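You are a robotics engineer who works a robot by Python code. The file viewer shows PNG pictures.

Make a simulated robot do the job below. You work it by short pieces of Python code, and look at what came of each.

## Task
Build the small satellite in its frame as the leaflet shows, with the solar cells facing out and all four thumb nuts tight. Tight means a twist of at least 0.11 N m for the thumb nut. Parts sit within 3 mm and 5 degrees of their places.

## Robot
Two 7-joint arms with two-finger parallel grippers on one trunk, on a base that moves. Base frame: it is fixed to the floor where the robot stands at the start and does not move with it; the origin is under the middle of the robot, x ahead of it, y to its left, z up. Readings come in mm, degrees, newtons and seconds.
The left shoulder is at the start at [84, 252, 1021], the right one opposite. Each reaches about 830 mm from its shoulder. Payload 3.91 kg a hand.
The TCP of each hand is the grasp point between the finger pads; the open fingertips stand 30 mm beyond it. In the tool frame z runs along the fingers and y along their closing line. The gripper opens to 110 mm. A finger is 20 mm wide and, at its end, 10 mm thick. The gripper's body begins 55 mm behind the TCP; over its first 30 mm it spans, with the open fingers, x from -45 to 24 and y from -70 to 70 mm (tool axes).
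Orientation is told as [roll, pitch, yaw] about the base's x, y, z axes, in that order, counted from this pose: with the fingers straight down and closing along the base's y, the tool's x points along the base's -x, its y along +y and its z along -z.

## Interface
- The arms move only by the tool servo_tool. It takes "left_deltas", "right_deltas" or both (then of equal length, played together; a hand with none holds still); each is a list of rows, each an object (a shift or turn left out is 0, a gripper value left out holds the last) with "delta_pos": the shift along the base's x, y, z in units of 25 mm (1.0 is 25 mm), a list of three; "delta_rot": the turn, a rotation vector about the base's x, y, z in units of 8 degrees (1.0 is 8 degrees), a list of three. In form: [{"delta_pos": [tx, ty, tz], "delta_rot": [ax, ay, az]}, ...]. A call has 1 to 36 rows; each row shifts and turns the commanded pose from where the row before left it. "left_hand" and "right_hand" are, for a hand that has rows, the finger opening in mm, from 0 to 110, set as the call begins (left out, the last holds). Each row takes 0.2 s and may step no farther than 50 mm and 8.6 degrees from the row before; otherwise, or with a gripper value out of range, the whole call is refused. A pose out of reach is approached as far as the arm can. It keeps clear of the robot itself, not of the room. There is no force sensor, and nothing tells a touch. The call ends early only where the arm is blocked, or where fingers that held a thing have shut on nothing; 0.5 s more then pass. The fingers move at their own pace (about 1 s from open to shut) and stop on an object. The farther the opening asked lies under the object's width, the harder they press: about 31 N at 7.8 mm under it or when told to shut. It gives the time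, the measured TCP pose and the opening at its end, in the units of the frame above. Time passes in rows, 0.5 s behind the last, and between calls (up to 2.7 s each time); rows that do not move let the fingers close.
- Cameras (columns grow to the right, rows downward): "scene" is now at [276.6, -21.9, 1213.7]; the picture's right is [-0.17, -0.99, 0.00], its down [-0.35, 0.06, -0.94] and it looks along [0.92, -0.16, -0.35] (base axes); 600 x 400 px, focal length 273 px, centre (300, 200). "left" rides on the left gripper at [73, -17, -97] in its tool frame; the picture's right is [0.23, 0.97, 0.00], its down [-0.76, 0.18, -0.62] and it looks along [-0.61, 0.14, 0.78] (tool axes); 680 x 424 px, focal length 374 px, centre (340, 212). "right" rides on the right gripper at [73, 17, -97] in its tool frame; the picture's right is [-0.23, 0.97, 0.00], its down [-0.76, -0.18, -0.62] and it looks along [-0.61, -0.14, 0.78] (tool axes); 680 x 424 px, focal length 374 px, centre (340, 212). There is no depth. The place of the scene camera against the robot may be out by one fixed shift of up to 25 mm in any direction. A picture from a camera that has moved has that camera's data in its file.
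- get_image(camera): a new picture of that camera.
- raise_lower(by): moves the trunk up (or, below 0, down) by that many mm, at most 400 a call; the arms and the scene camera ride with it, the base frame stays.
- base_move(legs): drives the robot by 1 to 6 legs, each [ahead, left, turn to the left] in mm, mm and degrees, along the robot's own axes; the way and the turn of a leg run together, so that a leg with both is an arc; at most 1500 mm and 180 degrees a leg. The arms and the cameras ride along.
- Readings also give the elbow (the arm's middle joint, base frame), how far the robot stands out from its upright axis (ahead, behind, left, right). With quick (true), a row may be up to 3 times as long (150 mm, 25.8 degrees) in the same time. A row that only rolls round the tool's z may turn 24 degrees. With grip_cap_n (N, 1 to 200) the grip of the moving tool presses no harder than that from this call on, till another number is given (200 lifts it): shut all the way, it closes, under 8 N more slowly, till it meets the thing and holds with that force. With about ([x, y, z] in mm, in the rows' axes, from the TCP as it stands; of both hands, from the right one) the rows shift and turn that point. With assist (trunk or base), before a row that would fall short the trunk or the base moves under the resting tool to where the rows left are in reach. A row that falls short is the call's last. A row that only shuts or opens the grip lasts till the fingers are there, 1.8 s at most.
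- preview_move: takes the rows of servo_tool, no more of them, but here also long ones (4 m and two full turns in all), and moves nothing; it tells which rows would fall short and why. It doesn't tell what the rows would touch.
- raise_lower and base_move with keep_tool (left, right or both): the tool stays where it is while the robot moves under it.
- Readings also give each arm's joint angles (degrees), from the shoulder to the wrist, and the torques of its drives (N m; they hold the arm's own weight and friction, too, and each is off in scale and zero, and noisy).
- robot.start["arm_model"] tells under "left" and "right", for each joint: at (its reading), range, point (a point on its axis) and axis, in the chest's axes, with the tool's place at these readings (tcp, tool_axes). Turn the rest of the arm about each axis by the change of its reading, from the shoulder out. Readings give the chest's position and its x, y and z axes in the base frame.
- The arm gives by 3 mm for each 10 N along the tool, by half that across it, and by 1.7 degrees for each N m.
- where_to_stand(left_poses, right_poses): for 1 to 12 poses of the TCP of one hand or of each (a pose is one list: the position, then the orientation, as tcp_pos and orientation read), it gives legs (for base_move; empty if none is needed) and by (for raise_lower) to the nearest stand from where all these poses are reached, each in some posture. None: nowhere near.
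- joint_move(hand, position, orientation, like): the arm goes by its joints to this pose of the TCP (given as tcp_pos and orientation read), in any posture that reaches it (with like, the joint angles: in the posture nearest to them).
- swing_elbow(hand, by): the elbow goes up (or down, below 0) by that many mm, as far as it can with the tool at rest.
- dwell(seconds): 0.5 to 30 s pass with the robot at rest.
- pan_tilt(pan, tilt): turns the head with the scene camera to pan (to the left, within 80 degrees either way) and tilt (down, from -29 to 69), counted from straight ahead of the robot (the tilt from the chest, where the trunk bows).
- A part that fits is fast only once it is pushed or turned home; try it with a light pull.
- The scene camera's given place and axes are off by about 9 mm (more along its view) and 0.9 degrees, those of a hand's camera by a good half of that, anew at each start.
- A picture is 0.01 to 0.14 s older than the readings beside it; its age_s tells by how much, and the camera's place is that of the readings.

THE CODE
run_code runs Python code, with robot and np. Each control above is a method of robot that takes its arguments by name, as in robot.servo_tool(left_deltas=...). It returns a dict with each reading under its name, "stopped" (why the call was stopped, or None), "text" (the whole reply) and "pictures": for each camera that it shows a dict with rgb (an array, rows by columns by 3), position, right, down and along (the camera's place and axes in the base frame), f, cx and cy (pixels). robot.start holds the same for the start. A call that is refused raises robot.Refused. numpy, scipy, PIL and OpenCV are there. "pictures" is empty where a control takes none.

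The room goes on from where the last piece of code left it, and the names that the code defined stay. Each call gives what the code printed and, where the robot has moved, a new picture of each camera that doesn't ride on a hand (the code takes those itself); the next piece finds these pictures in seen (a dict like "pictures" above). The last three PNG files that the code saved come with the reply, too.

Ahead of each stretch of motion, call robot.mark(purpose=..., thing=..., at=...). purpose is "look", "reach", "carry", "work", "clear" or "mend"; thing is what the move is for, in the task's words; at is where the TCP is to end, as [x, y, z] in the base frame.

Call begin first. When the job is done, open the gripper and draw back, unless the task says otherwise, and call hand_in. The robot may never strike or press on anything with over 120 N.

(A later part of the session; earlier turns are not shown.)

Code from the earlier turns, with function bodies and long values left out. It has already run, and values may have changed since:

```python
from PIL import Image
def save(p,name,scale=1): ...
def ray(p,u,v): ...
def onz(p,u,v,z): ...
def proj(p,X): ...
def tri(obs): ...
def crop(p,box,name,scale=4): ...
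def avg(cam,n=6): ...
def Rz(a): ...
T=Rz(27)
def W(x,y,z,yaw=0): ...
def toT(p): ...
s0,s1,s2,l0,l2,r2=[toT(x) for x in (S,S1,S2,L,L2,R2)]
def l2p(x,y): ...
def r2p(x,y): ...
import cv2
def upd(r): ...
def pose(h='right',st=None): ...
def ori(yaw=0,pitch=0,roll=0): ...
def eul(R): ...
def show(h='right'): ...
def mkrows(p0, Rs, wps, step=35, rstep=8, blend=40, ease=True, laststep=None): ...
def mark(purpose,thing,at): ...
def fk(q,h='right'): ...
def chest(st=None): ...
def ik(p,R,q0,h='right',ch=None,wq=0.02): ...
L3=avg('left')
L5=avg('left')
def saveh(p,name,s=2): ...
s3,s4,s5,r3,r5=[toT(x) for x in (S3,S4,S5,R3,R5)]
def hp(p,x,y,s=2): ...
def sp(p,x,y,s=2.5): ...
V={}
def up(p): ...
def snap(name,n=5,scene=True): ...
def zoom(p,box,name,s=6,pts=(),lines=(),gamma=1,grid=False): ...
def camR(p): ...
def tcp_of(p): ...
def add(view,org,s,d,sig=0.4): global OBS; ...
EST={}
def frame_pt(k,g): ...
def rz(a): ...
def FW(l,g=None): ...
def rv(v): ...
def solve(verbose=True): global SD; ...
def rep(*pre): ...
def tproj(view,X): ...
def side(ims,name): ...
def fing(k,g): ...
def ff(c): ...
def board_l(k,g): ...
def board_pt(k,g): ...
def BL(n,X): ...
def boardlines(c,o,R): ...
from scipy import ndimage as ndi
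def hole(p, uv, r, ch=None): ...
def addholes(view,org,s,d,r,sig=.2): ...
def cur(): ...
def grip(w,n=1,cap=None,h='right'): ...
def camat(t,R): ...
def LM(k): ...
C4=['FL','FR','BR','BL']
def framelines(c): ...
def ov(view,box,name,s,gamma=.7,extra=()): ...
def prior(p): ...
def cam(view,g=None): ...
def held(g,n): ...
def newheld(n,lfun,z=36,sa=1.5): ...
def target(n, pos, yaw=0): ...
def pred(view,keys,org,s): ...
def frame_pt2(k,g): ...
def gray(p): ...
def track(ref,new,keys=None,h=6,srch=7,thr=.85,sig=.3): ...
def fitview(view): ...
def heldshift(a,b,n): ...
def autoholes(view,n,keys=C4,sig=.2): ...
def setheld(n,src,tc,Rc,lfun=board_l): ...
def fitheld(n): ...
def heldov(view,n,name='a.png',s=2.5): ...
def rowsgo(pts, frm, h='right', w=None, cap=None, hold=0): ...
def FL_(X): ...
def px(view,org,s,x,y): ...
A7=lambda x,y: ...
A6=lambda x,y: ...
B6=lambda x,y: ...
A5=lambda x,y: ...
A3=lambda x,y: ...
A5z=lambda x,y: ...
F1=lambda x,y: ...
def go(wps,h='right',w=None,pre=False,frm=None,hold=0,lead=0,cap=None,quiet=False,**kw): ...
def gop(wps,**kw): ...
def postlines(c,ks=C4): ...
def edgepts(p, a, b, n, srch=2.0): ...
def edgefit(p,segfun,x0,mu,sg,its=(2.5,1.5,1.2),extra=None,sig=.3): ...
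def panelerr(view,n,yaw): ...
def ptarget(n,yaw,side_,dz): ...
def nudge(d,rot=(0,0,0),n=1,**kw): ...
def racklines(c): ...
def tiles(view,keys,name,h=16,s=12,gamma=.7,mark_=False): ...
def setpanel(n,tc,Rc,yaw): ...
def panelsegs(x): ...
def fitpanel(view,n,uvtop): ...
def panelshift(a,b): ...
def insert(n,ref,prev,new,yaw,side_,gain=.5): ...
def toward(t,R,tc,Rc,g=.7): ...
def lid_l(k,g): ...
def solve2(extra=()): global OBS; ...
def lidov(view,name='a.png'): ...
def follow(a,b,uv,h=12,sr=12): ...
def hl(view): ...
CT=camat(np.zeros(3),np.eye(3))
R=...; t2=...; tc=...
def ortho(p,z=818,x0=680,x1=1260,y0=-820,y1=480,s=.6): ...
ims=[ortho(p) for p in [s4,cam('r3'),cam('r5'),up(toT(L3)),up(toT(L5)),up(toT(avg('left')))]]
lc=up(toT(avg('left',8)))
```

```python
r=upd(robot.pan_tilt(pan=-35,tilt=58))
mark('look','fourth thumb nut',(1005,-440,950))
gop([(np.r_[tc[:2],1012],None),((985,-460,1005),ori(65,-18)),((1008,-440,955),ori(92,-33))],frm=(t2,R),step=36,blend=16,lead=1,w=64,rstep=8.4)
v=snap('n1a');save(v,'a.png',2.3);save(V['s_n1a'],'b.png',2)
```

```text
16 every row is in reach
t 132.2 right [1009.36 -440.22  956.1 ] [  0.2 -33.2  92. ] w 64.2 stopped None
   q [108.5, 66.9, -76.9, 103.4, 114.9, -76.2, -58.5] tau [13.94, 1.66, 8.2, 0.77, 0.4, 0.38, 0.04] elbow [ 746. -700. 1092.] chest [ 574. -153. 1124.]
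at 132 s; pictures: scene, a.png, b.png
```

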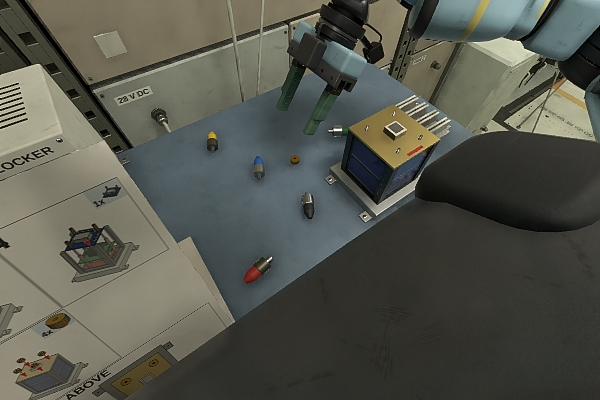

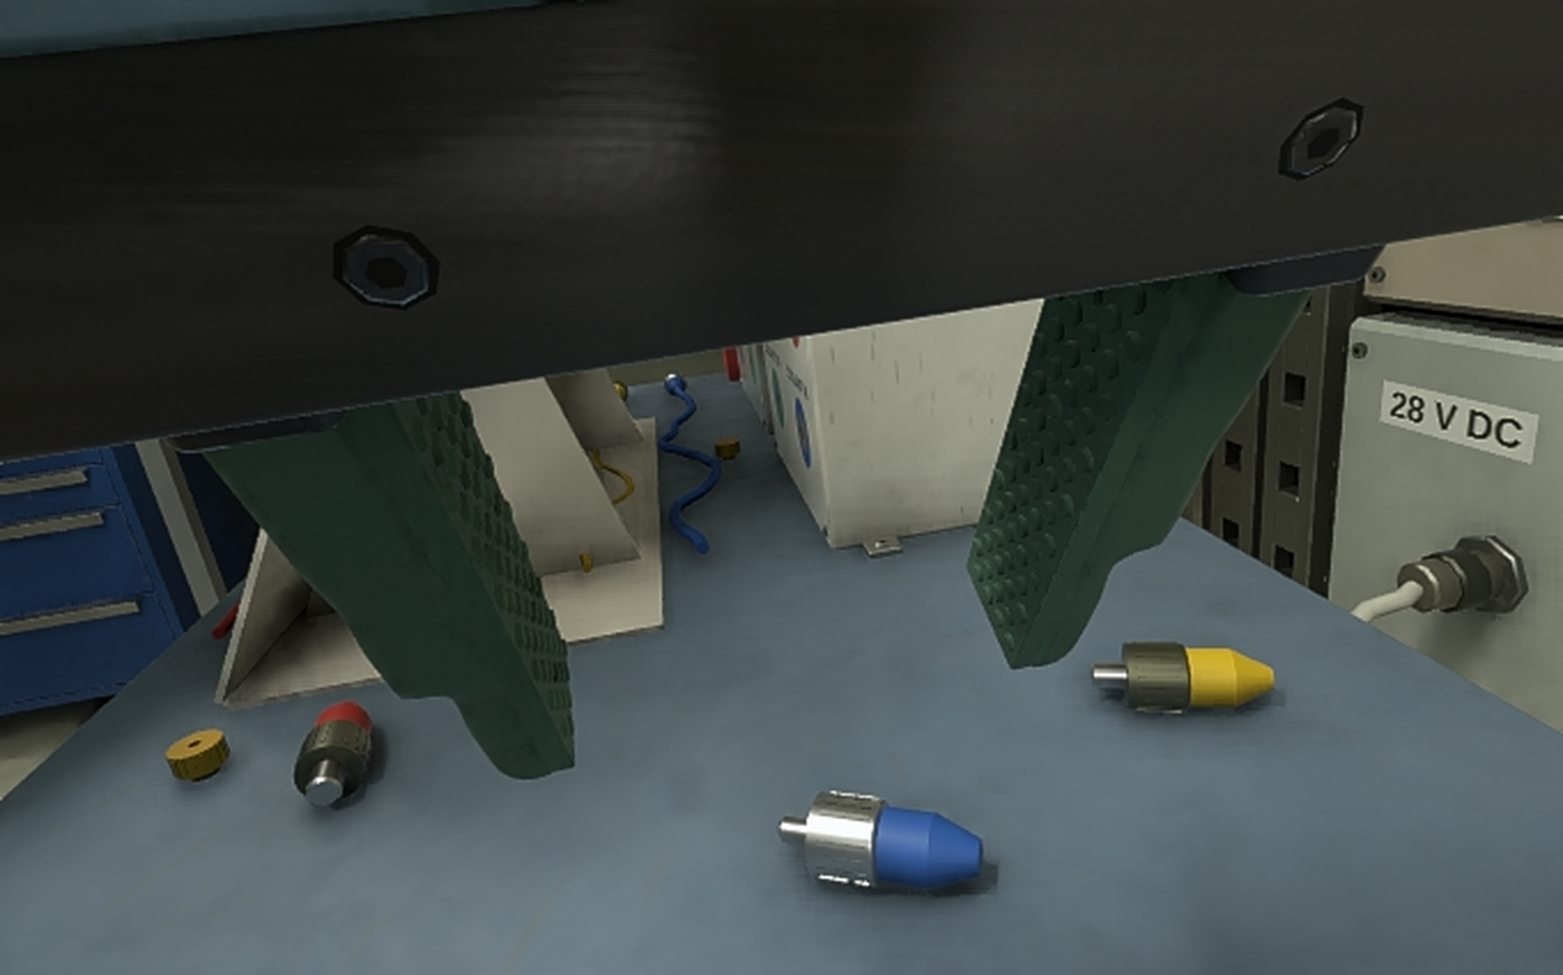

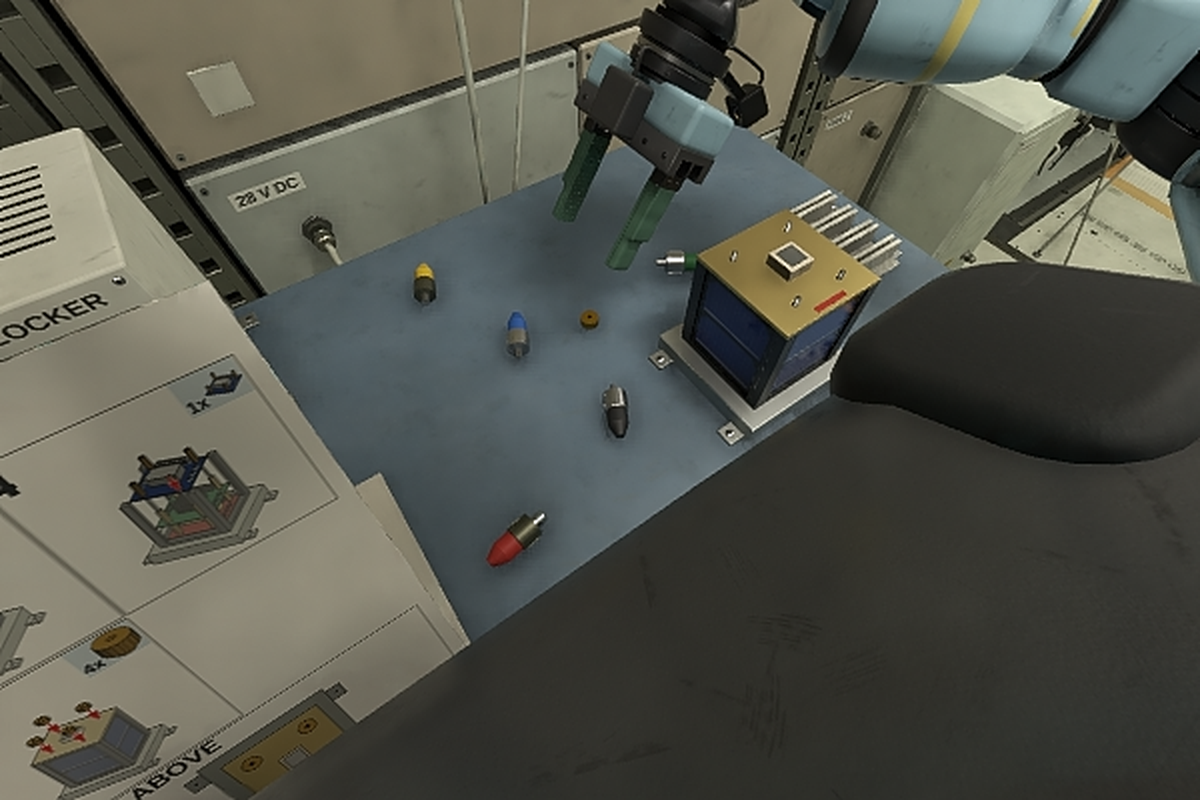

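```python
c=cam('n1a')
side([zoom(v,(225,140,385,290),'a.png',7,gamma=.7),zoom(v,(66,308,106,348),'a.png',11,gamma=.7)],'a.png')
Zt=817.5
for k,u,z in [('nutD',(727,447),Zt+8),('nutA',(195,744),830.7),('lockerFR',(832,549),Zt),('base BR',(663,625),Zt+2),('base BL',(655,419),Zt+2),('gus1',(640,557),Zt+2),('gus2',(643,441),Zt+2),('leafFR',(222,708),Zt),('lockerFL',(777,452),Zt),('panelFR',(767,432),Zt)]:
    print(k,onz(c,u[0]/2.3,u[1]/2.3,z))
```

```text
nutD [1029.21   79.64  825.5 ]
nutA [ 798.57 -229.09  830.7 ]
lockerFR [1065.31 -124.77  817.5 ]
base BR [ 974.87 -180.38  819.5 ]
base BL [976.27 236.41 819.5 ]
gus1 [963.99 -92.74 819.5 ]
gus2 [965.38 162.95 819.5 ]
leafFR [ 780.93 -176.64  817.5 ]
lockerFL [1064.9    71.91  817.5 ]
panelFR [1065.78  133.53  817.5 ]
at 132 s; pictures: a.png
```

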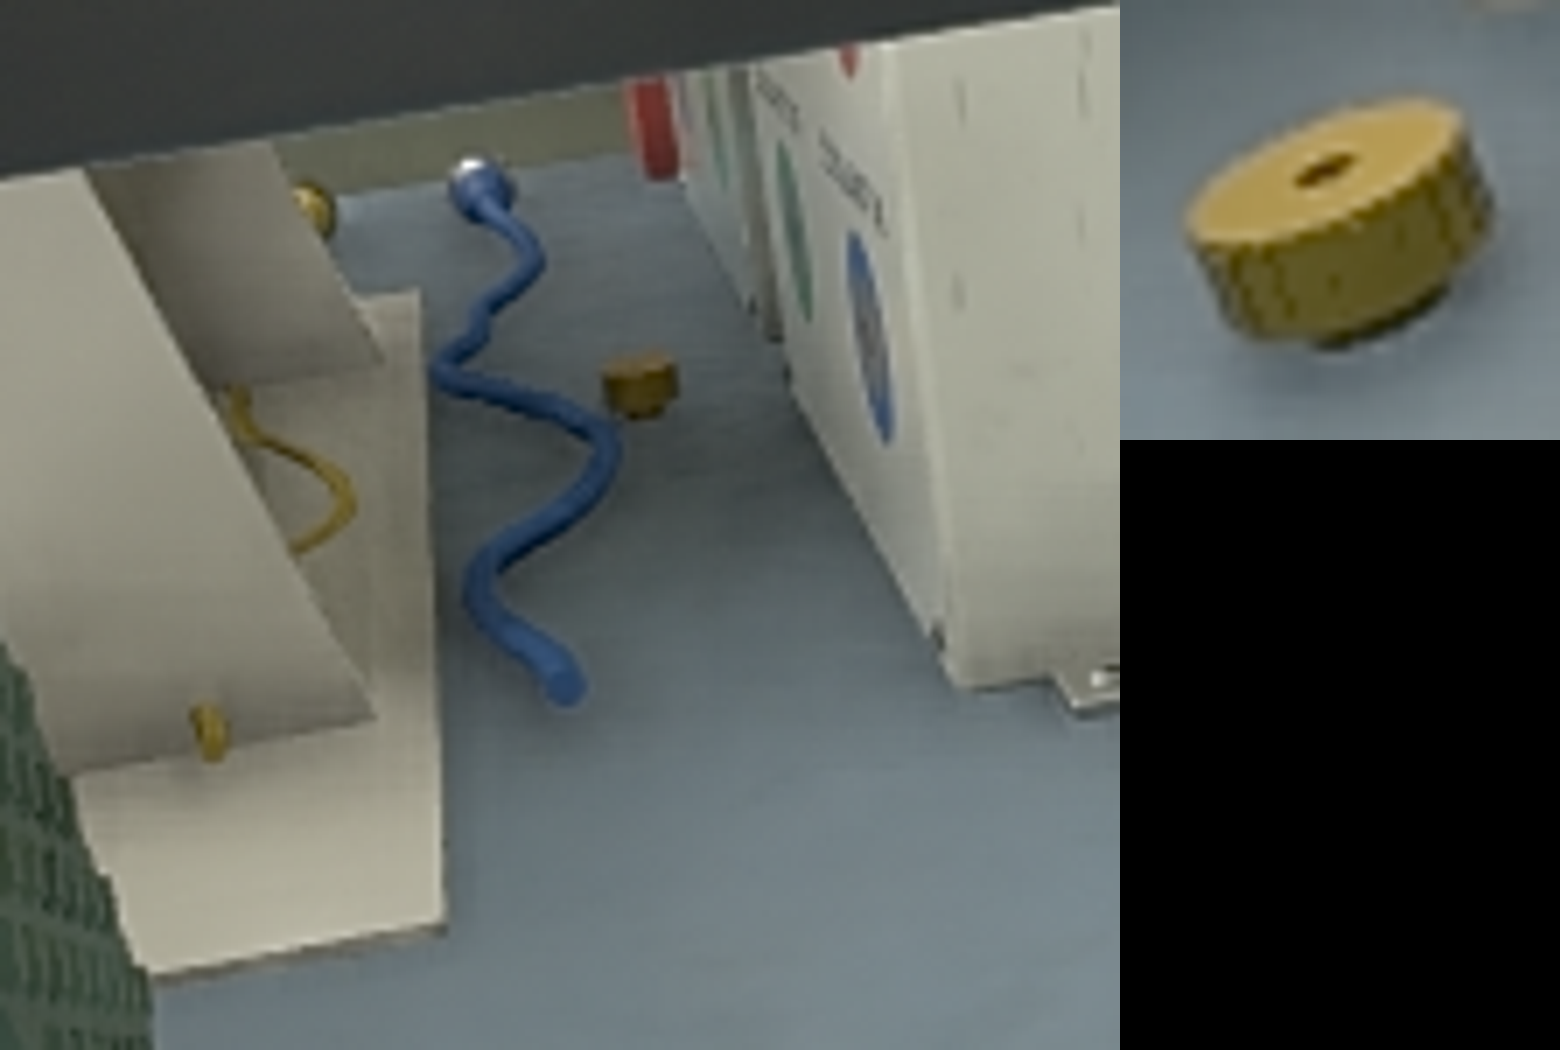

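```python
NT=830.8;GD=24.5
g_=np.r_[LM('nutB')[:2],NT+GD]
mark('reach','first thumb nut',g_)
gop([(g_+[0,0,45],ori(140)),(g_+[0,0,14],ori(150))],frm=cam('n1a')['tcp'],step=22,blend=12,w=36,rstep=8.4)
v=snap('n1b',scene=False)
def circ(c,X,r,R=np.eye(3)): 
    a=np.linspace(0,2*np.pi,49); return proj(c,np.array(X)+np.c_[r*np.cos(a),r*np.sin(a),0*a]@R.T)
c=cam('n1b');zoom(v,(250,220,450,380),'a.png',6,lines=[circ(c,LM('nutB'),10)],pts=[proj(c,LM('nutB'))],gamma=.8);print(c['tcp'][0]-g_,eul(c['tcp'][1]))
```

```text
10 every row is in reach
t 134.5 right [1009.34 -425.51  868.3 ] [ -0.1   0.1 150.2] w 36.0 stopped None
   q [109.9, 54.5, -87.9, 109.1, 83.3, -86.7, -95.4] tau [15.67, 1.55, 7.94, 0.89, 0.08, 0.09, 0.04] elbow [ 807. -657. 1078.] chest [ 574. -152. 1121.]
[-0.32 -0.38 12.81] [ -0.15   0.06 150.16]
at 135 s; pictures: scene, a.png
```

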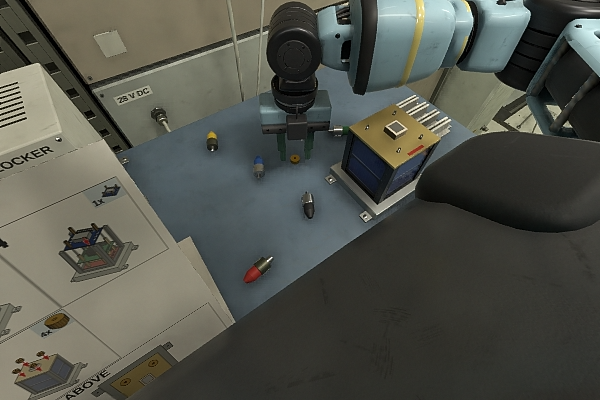

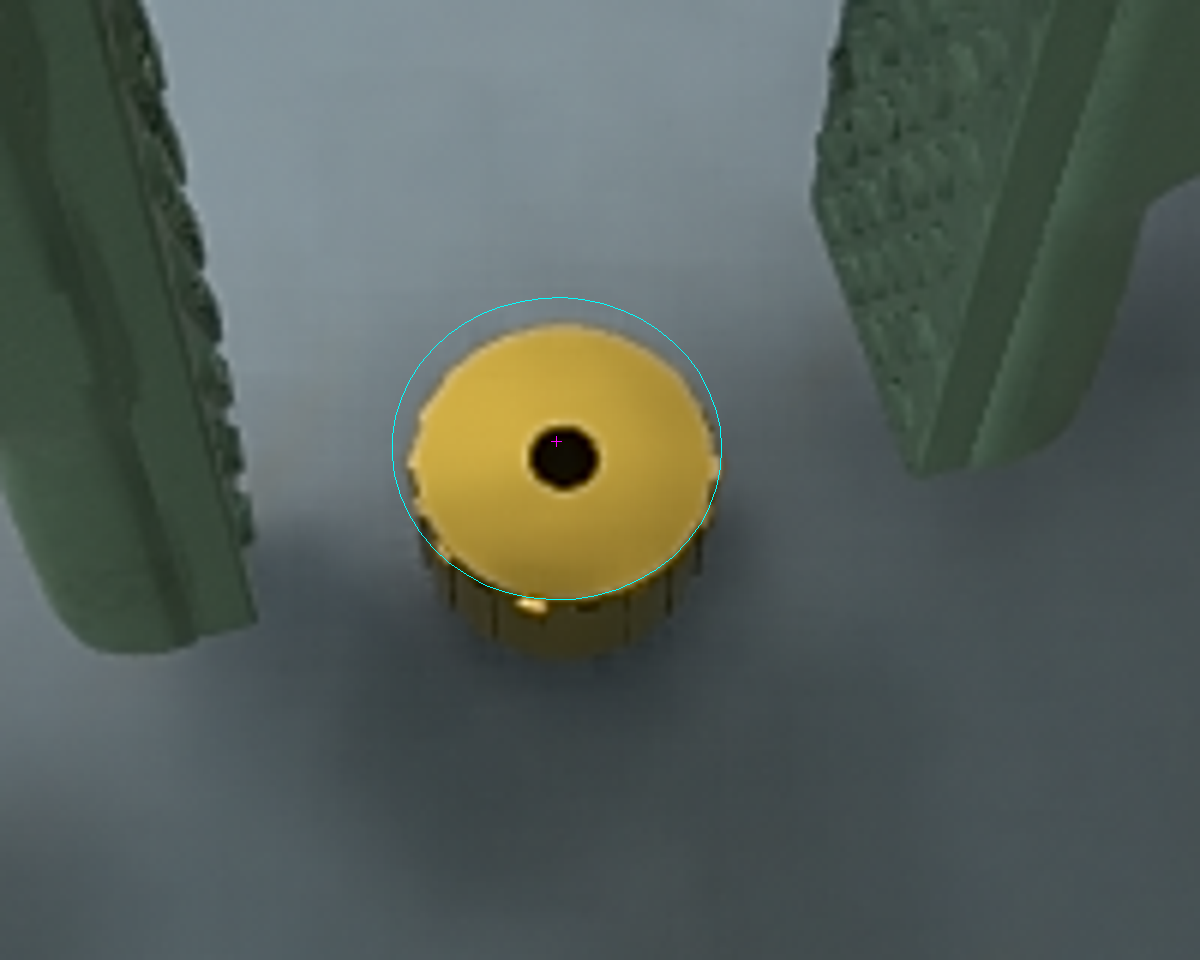

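```python
def nut_tool(view,ztop=NT,guess=None):
    c=cam(view);tc,Rc=c['tcp']
    X=np.r_[tc[:2],ztop] if guess is None else guess
    r=2.05*c['f']/((X-c['position'])@c['along']); u=proj(c,X)
    g=ndi.gaussian_filter(gray(V[view]),r*.5)-ndi.gaussian_filter(gray(V[view]),r*1.5); i0,j0=int(u[0])-12,int(u[1])-12
    j,i=np.unravel_index(g[j0:j0+25,i0:i0+25].argmin(),(25,25))
    uv,ax=hole(V[view],(i0+i+.5,j0+j+.5),r)
    X=onz(c,*uv,ztop); return Rc.T@(X-tc),X,uv,ax
nl,X,uv,ax=nut_tool('n1b');print(nl,X,uv,ax)
tc,Rc=cam('n1b')['tcp'];Rg=ori(150)
g_=X-Rg@[.3,0,GD]
go([(g_+[0,0,8],Rg),(g_,None)],frm=(tc,Rc),step=7,blend=3)
v=snap('n1c',scene=False);nl,X,uv,ax=nut_tool('n1c');print(nl,X,uv,ax)
if abs(nl[0]-.3)<.8:
    grip(0)
    v=snap('n1d',scene=False);nl,X,uv,ax=nut_tool('n1d');print(nl,X,uv,ax)
zoom(v,(250,200,450,360),'a.png',6,lines=[circ(CT,nl,9)],gamma=.8)
```

```text
[ 1.17 -0.56 37.32] [1010.38 -425.32  830.8 ] [343.99 296.35] [10.7  11.69]
t 135.7 right [1009.2  -425.55  855.6 ] [ -0.1   0.1 150. ] w 36.0 stopped None
   q [108.5, 54.1, -88.3, 108.4, 82.1, -85.4, -95.5] tau [15.58, 1.1, 7.74, 1.23, -0.1, 0.06, 0.04] elbow [ 809. -659. 1072.] chest [ 574. -152. 1121.]
[-0.05  0.46 24.89] [1009.02 -425.6   830.8 ] [340.4  277.23] [11.21 12.69]
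t 136.5 right [1009.11 -425.5   855.5 ] [ -0.1   0.1 150.1] w 15.8 stopped None
   q [108.5, 54.1, -88.3, 108.4, 82.1, -85.4, -95.5] tau [15.96, 1.37, 7.87, 1.0, -0.02, 0.01, 0.01] elbow [ 809. -659. 1072.] chest [ 574. -152. 1121.]
[ 0.11 -0.09 24.79] [1009.35 -425.17  830.8 ] [342.09 277.19] [11.46 12.5 ]
at 137 s; pictures: scene, a.png
```

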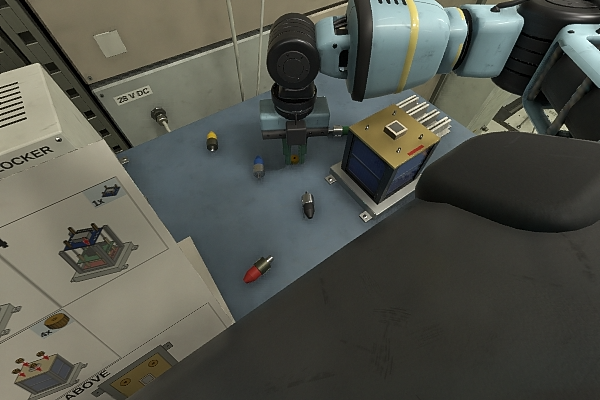

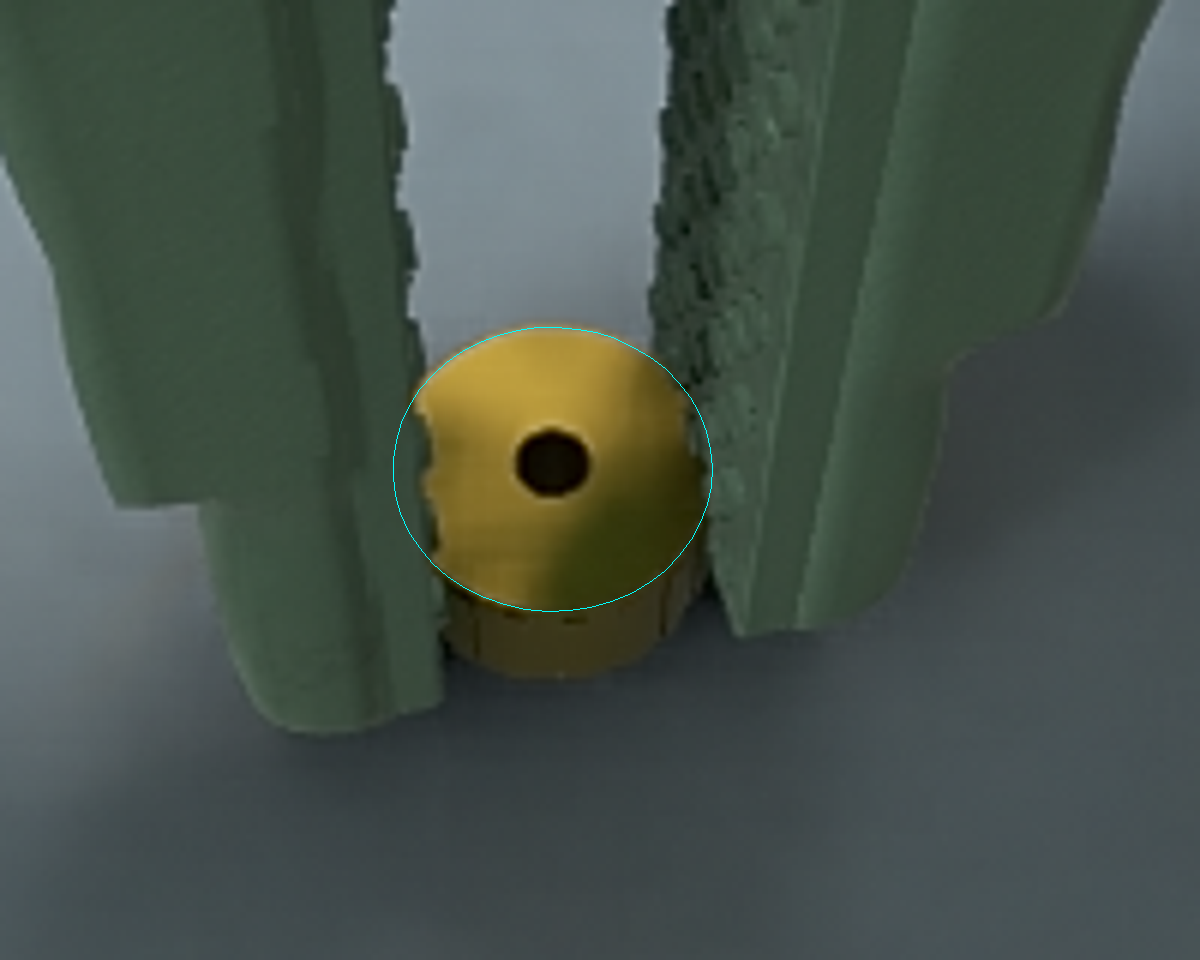

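```python
NH=13.2
def ntarget(rod,yaw,dz,nl):
    R=ori(yaw); return LM('F.rt'+rod)+[0,0,dz]-R@(nl+[0,0,NH]),R
t,R=ntarget('BL',208,3,nl);tc,Rc=cam('n1d')['tcp']
mark('carry','first thumb nut',t-[0,0,5])
gop([(tc+[0,0,50],None),((975,-450,1003),ori(195)),(t+[0,0,12],R),(t,R)],frm=(tc,Rc),step=30,blend=20)
v=snap('n1e',scene=False);print(hole(v,uv,6))
def lidlines(c):
    z=941.7-EST['Z']
    return [proj(c,FW([[sx*50.4,sy*50.4,z] for sx,sy in [(1,1),(1,-1),(-1,-1),(-1,1),(1,1)]]))]
c=cam('n1e');zoom(v,(0,100,680,424),'a.png',2.3,gamma=.8,lines=lidlines(c),pts=proj(c,[LM('F.rt'+k) for k in C4]))
cv=tiles('n1e',['F.rtBR','F.rtFL','F.rtFR'],'b.png',h=18,s=14,gamma=.7)
```

```text
12 every row is in reach
t 139.3 right [ 916.16 -498.01  991.1 ] [  -0.1   -0.3 -151.8] w 15.8 stopped None
   q [120.8, 74.6, -78.9, 126.0, 98.4, -100.4, -155.7] tau [11.47, -0.67, 7.11, -0.78, 0.01, -0.09, 0.04] elbow [ 706. -718. 1121.] chest [ 574. -152. 1122.]
(array([342.1 , 277.32]), array([11.47, 12.65]))
at 139 s; pictures: scene, a.png, b.png
```

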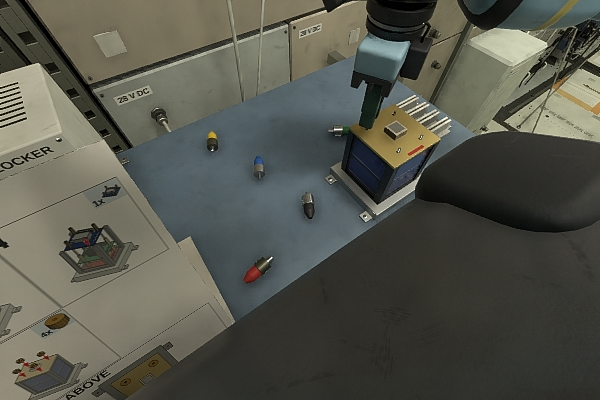

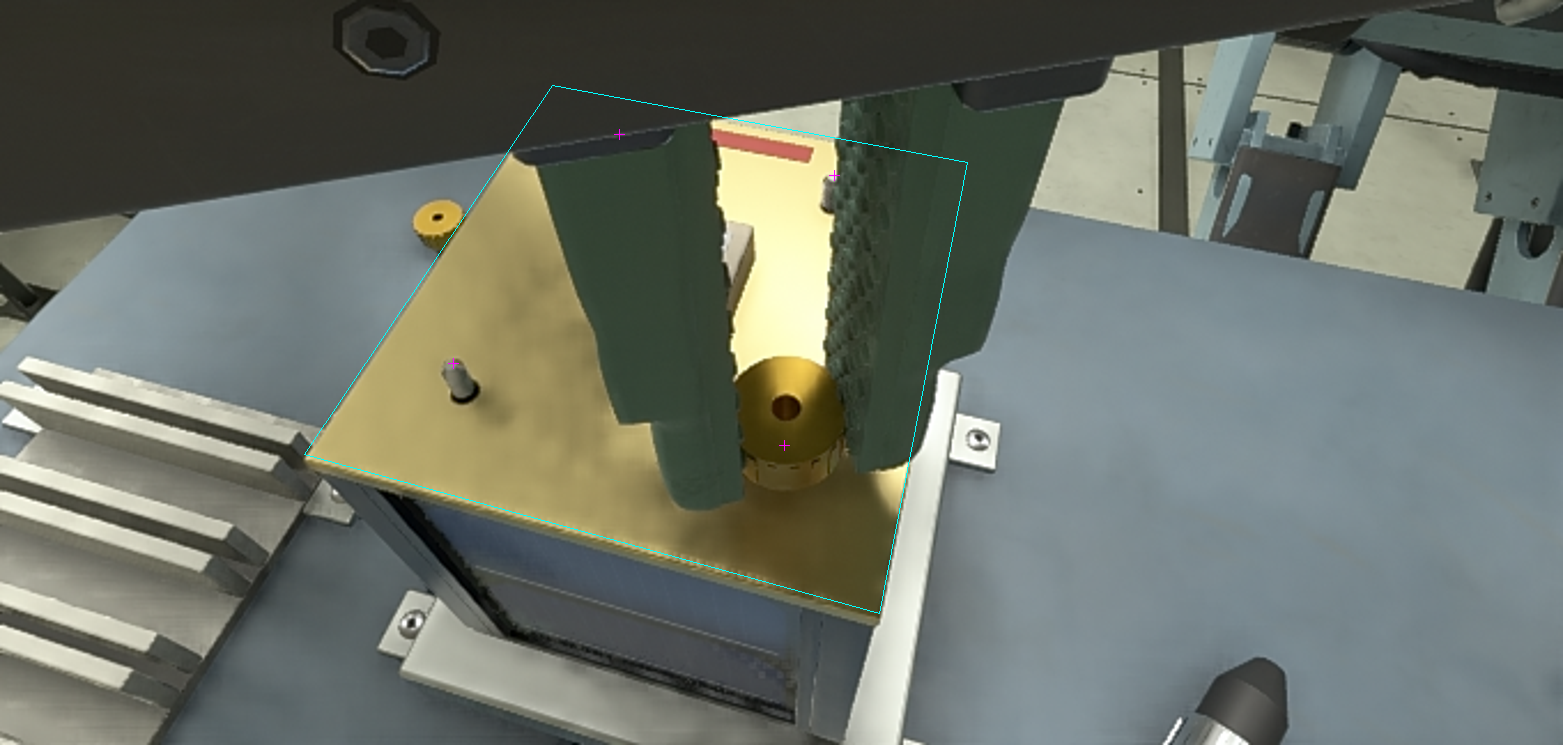

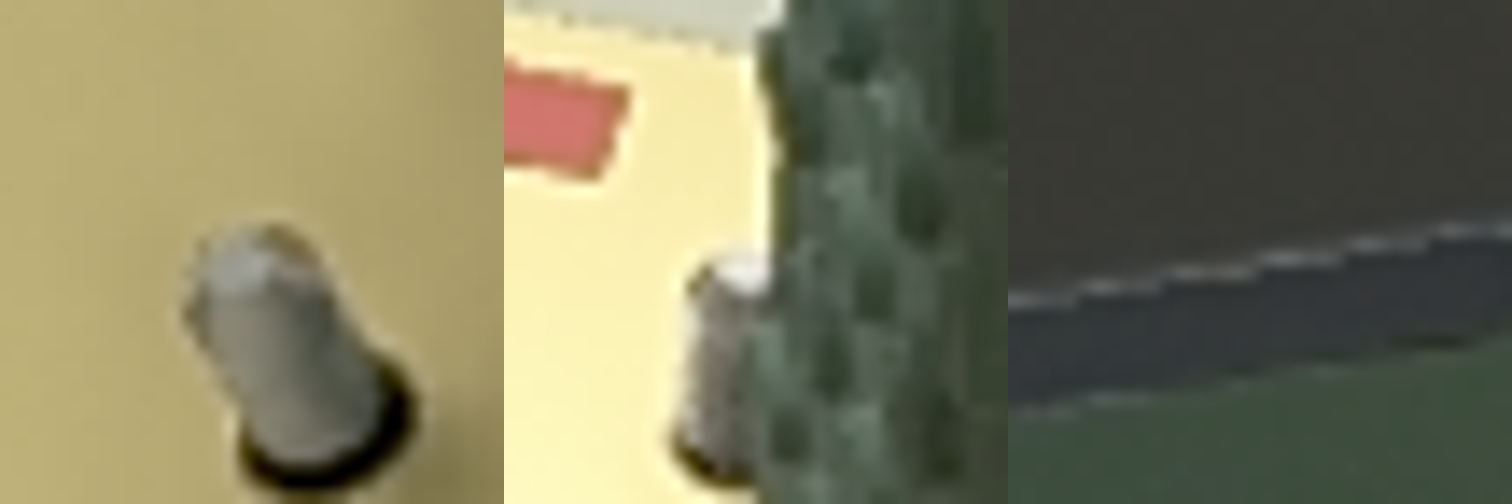

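```python
add('n1e',(0,0),1,{'F.rtBR':cv(237,264)},.25);add('n1e',(0,0),1,{'F.rtFL':cv(742,273)},.5)
addholes('n1e',(0,100),2.3,{'nutC':(437,217)},2.2,.4)
cv=tiles('n1e',['F.scBR','F.scFL','F.baBR','F.baFL',FW([50.4,50.4,123]),FW([50.4,-50.4,123])],'a.png',h=18,s=14,gamma=.9)
```

```text
nutC [0.44 0.21] [2.9  4.91] |
at 139 s; pictures: a.png
```

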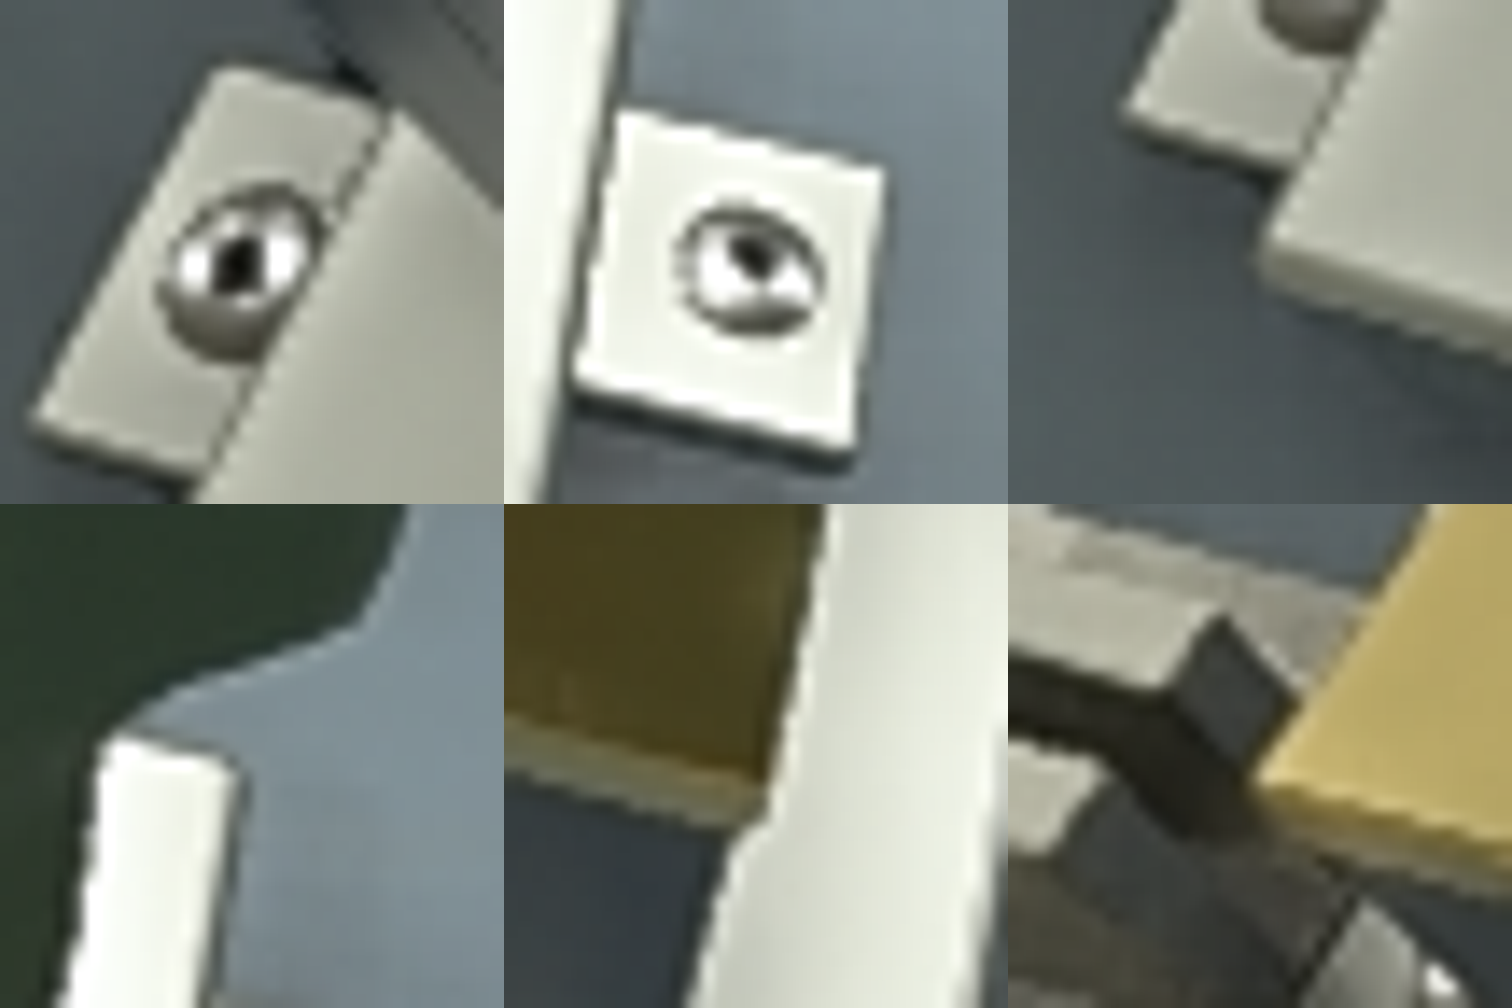

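```python
add('n1e',(0,0),1,{k:cv(*u) for k,u in {'F.scBR':(237,264),'F.eiBR':(222,62),'F.eoBR':(27,423),'F.scFL':(753,254),'F.eoFL':(890,170),'F.eiFL':(856,452),'F.baBR':(1258,250),'F.baFL':(240,768)}.items()},.35)
tc,Rc=fitview('n1e')
c=cam('n1e')
for k,u in {'lcBL':(772,790),'lcBR':(1250,781)}.items():
    X=onz(c,*cv(*u),941.7); EST.update({'%s:%d'%(k,i):X[i] for i in range(3)}); add('n1e',(0,0),1,{k:cv(*u)}); print(k,FL_(X))
def nuterr(view,rod,nl):
    tc,Rc=cam(view)['tcp']; return tc+Rc@(nl+[0,0,NH])-LM('F.rt'+rod)
print(nuterr('n1e','BL',nl),eul(Rc))
```

```text
n1e n 11 med 0.17 d [-0.48  0.32  0.13 -0.01 -0.03  0.01] dropped []
lcBL [ 50.71  51.09 123.28]
lcBR [ 50.8  -49.6  123.28]
[1.38 1.22 3.16] [  -0.08   -0.26 -151.89]
at 139 s; pictures: none, as the robot has not moved
```

```python
e=nuterr('n1e','BL',nl);nudge([-.85*e[0],-.85*e[1],-2])
v=snap('n1f',scene=False);track('n1e','n1f',h=6);tc,Rc=fitview('n1f');e=nuterr('n1f','BL',nl);print(e,eul(Rc))
if np.linalg.norm(e[:2])<.7:
    d=np.r_[-.5*e[:2],0]
    rowsgo([(d+[0,0,-e[2]+.3],None),(d+[0,0,-e[2]-1.5],None),(d+[0,0,-e[2]-3.5],None)],(np.zeros(3),np.eye(3)))
    v=snap('n1g',scene=False);track('n1e','n1g',h=6);tc,Rc=fitview('n1g');e=nuterr('n1g','BL',nl);print(e,eul(Rc),hole(v,uv,6)[0]-uv)
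zoom(v,(250,200,450,360),'a.png',4,lines=[circ(CT,nl,9)],gamma=.8)
```

```text
t 139.8 right [ 914.14 -499.34  988.5 ] [  -0.1   -0.3 -151.9] w 15.8 stopped None
   q [120.5, 74.9, -79.0, 126.2, 98.1, -100.1, -155.8] tau [10.46, -0.01, 6.97, -0.25, -0.07, 0.12, -0.05] elbow [ 703. -720. 1123.] chest [ 574. -153. 1122.]
tracked ['F.rtBR', 'F.rtFL', 'nutC', 'F.scBR', 'F.eiBR', 'F.eoBR', 'F.scFL', 'F.eoFL', 'F.eiFL', 'F.baBR', 'F.baFL', 'lcBL', 'lcBR']
n1f n 13 med 0.17 d [ 0.7   0.64  0.48 -0.02 -0.03 -0.06] dropped ['F.rtFL']
[0.62 0.03 0.84] [  -0.05   -0.29 -152.02]
t 140.6 right [ 914.55 -499.2   983.7 ] [  -0.1   -0.3 -151.9] w 15.8 stopped None
   q [120.0, 75.0, -79.2, 126.4, 97.6, -99.6, -155.9] tau [10.69, 0.21, 7.02, -0.23, -0.06, 0.11, -0.04] elbow [ 706. -721. 1119.] chest [ 574. -153. 1122.]
tracked ['F.rtBR', 'nutC', 'F.scBR', 'F.eiBR', 'F.eoBR', 'F.scFL', 'F.eoFL', 'F.eiFL', 'F.baBR', 'F.baFL', 'lcBL', 'lcBR']
n1g n 12 med 0.15 d [-0.49  0.1   0.42 -0.06 -0.07 -0.06] dropped []
[ 0.32 -0.19 -3.24] [  -0.01   -0.25 -152.  ] [0.01 0.1 ]
at 141 s; pictures: scene, a.png
```

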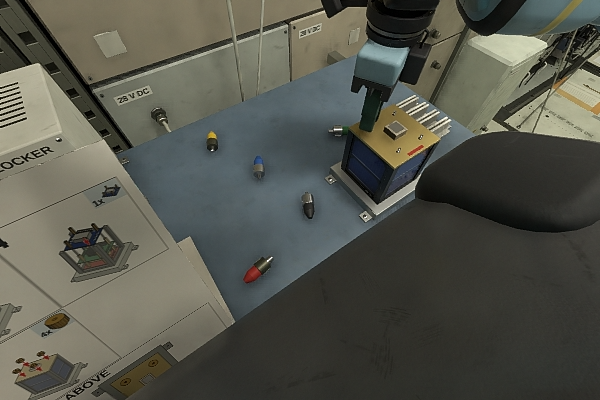

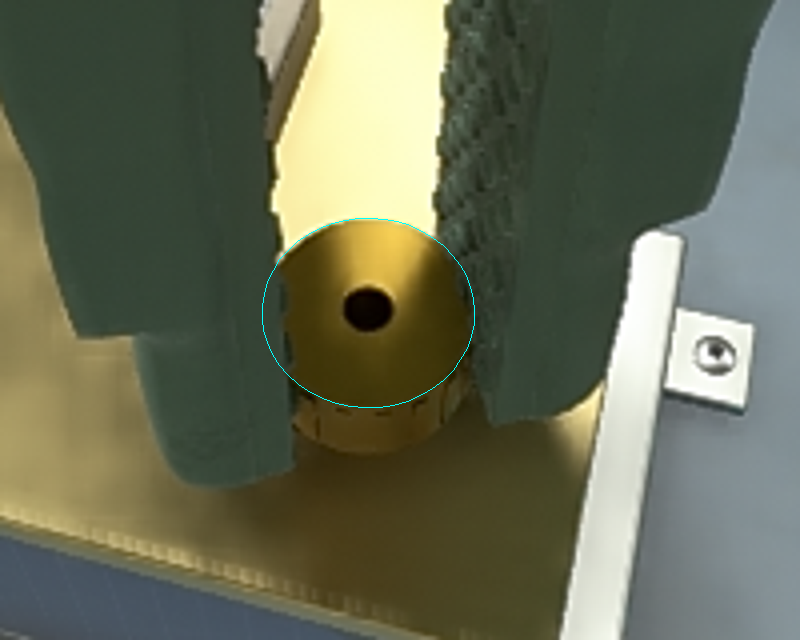

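```python
nudge([-.1,.1,-2.6],n=2)
v=snap('n1h',scene=False);track('n1e','n1h',h=6);tc,Rc=fitview('n1h');e=nuterr('n1h','BL',nl);print(e,eul(Rc),hole(v,uv,6)[0]-uv)
```

```text
t 141.2 right [ 913.61 -499.06  982.1 ] [  -0.1   -0.2 -151.9] w 15.8 stopped None
   q [119.7, 75.2, -79.2, 126.6, 97.3, -99.3, -155.9] tau [9.28, 0.64, 6.38, -0.33, -0.3, -0.03, -0.04] elbow [ 704. -719. 1121.] chest [ 574. -152. 1122.]
tracked ['F.rtBR', 'nutC', 'F.scBR', 'F.eiBR', 'F.eoBR', 'F.scFL', 'F.eoFL', 'F.eiFL', 'F.baBR', 'F.baFL', 'lcBL', 'lcBR']
n1h n 12 med 0.16 d [ 0.36  0.02  0.41  0.02 -0.07 -0.05] dropped []
[-0.01  0.11 -5.11] [  -0.03   -0.17 -152.02] [0.13 0.33]
at 141 s; pictures: scene
```

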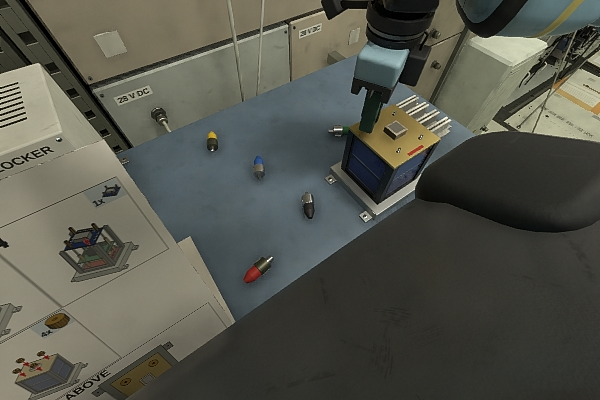

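```python
def roll(deg,w=None,cap=None,lead=0,pre=(),post=(),step=23,h='right',quiet=False):
    n=int(np.ceil(abs(deg)/step+(.7 if abs(deg)>50 else 0))); wt=np.ones(n)
    if abs(deg)>50: wt[0]=.7;wt[-1]=.6
    sh=lambda d:{'delta_pos':[float(x_) for x_ in T@np.array(d,float)/25]}
    rows=[sh([0,0,0])]*lead+[sh(d) for d in pre]+[{'delta_rot':[0,0,float(deg*k/wt.sum()/8)]} for k in wt]+[sh(d) for d in post]
    a={h+'_deltas':rows}
    if w is not None: a[h+'_hand']=w
    if cap is not None: a['grip_cap_n']=cap
    r=upd(robot.servo_tool(**a))
    if not quiet: show(h)
    if r['stopped']: print('STOPPED',r['text'])
    return r
def nutov(view,name='a.png'):
    c=cam(view);return zoom(V[view],(0,100,680,424),name,2.3,gamma=.8,lines=lidlines(c),pts=proj(c,[LM('F.rt'+k) for k in C4]))
mark('work','first thumb nut',tc)
roll(-208,w=0,cap=18,step=21)
v=snap('n1i',scene=False);track('p4d','n1i',h=6,keys=['rc','rd','re','rk2','F.eiBL','F.scBL'],thr=.8);track('p1d','n1i',h=6,keys=['ra','rb','rf','F.eoBL'],thr=.8)
tc,Rc=fitview('n1i');e=nuterr('n1i','BL',nl);print(e,eul(Rc),hole(v,uv,6)[0]-uv);nutov('n1i')
```

```text
t 143.8 right [ 913.65 -498.97  981.7 ] [ 0.1 -0.4 -0.3] w 15.6 stopped None
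   q [120.9, 75.6, -80.8, 127.0, 97.0, -98.4, 52.2] tau [9.95, 0.73, 6.8, -0.41, 0.02, -0.59, -0.01] elbow [ 705. -718. 1124.] chest [ 574. -153. 1123.]
tracked ['rd', 're', 'F.eiBL', 'F.scBL']
tracked ['rf', 'F.eoBL']
n1i n 6 med 0.26 d [ 0.68  0.24  0.   -0.07  0.02  0.27] dropped []
[ 0.39  0.22 -6.11] [ 0.05 -0.38  0.03] [-0.05  0.19]
at 144 s; pictures: scene, a.png
```

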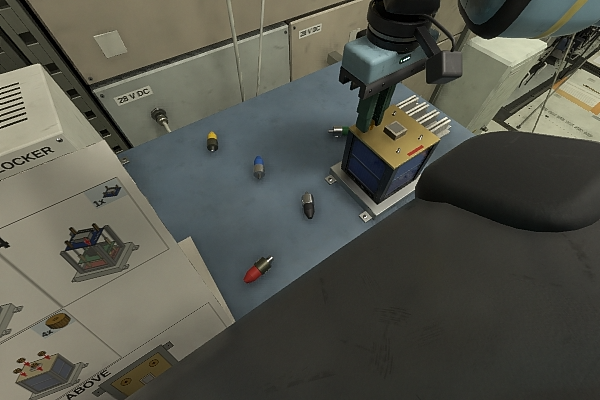

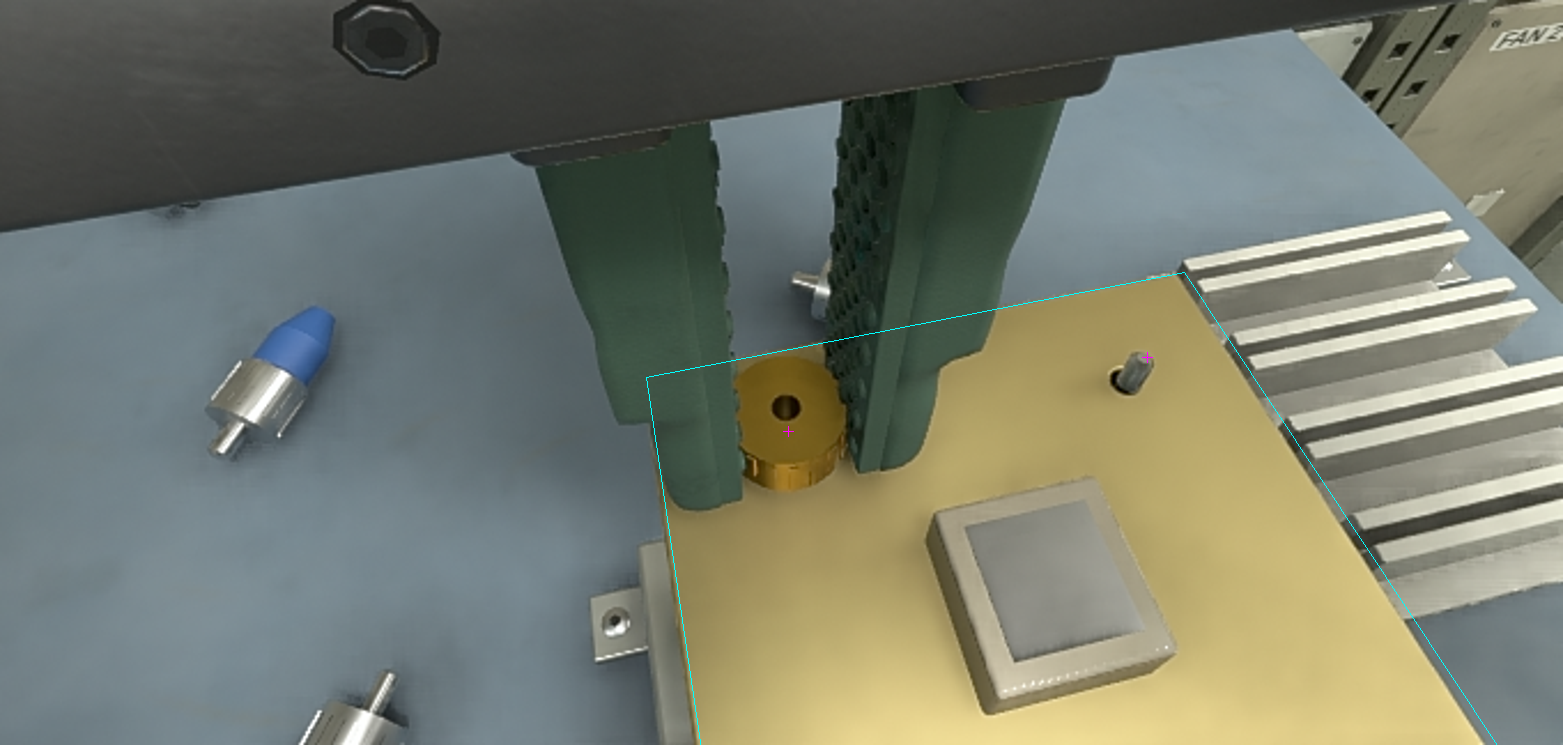

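```python
roll(-113,step=21)
v=snap('n1j',scene=False);print(nuterr('n1j','BL',nl),hole(v,uv,6)[0]-uv);nutov('n1j')
def nutstrip(views,name='b.png'): side([zoom(V[k],(312,250,372,320),name,6,gamma=.7) for k in views],name)
nutstrip(['n1d','n1h','n1i','n1j'])
```

```text
t 145.5 right [ 914.64 -498.58  982.1 ] [   0.1    0.2 -113. ] w 15.6 stopped None
   q [122.2, 75.6, -82.3, 126.9, 97.2, -98.0, 164.9] tau [9.86, 0.23, 6.76, -0.69, 0.06, -0.8, 0.02] elbow [ 701. -719. 1123.] chest [ 574. -153. 1123.]
[-0.61  0.55 -6.08] [-0.05  0.26]
at 145 s; pictures: scene, a.png, b.png
```

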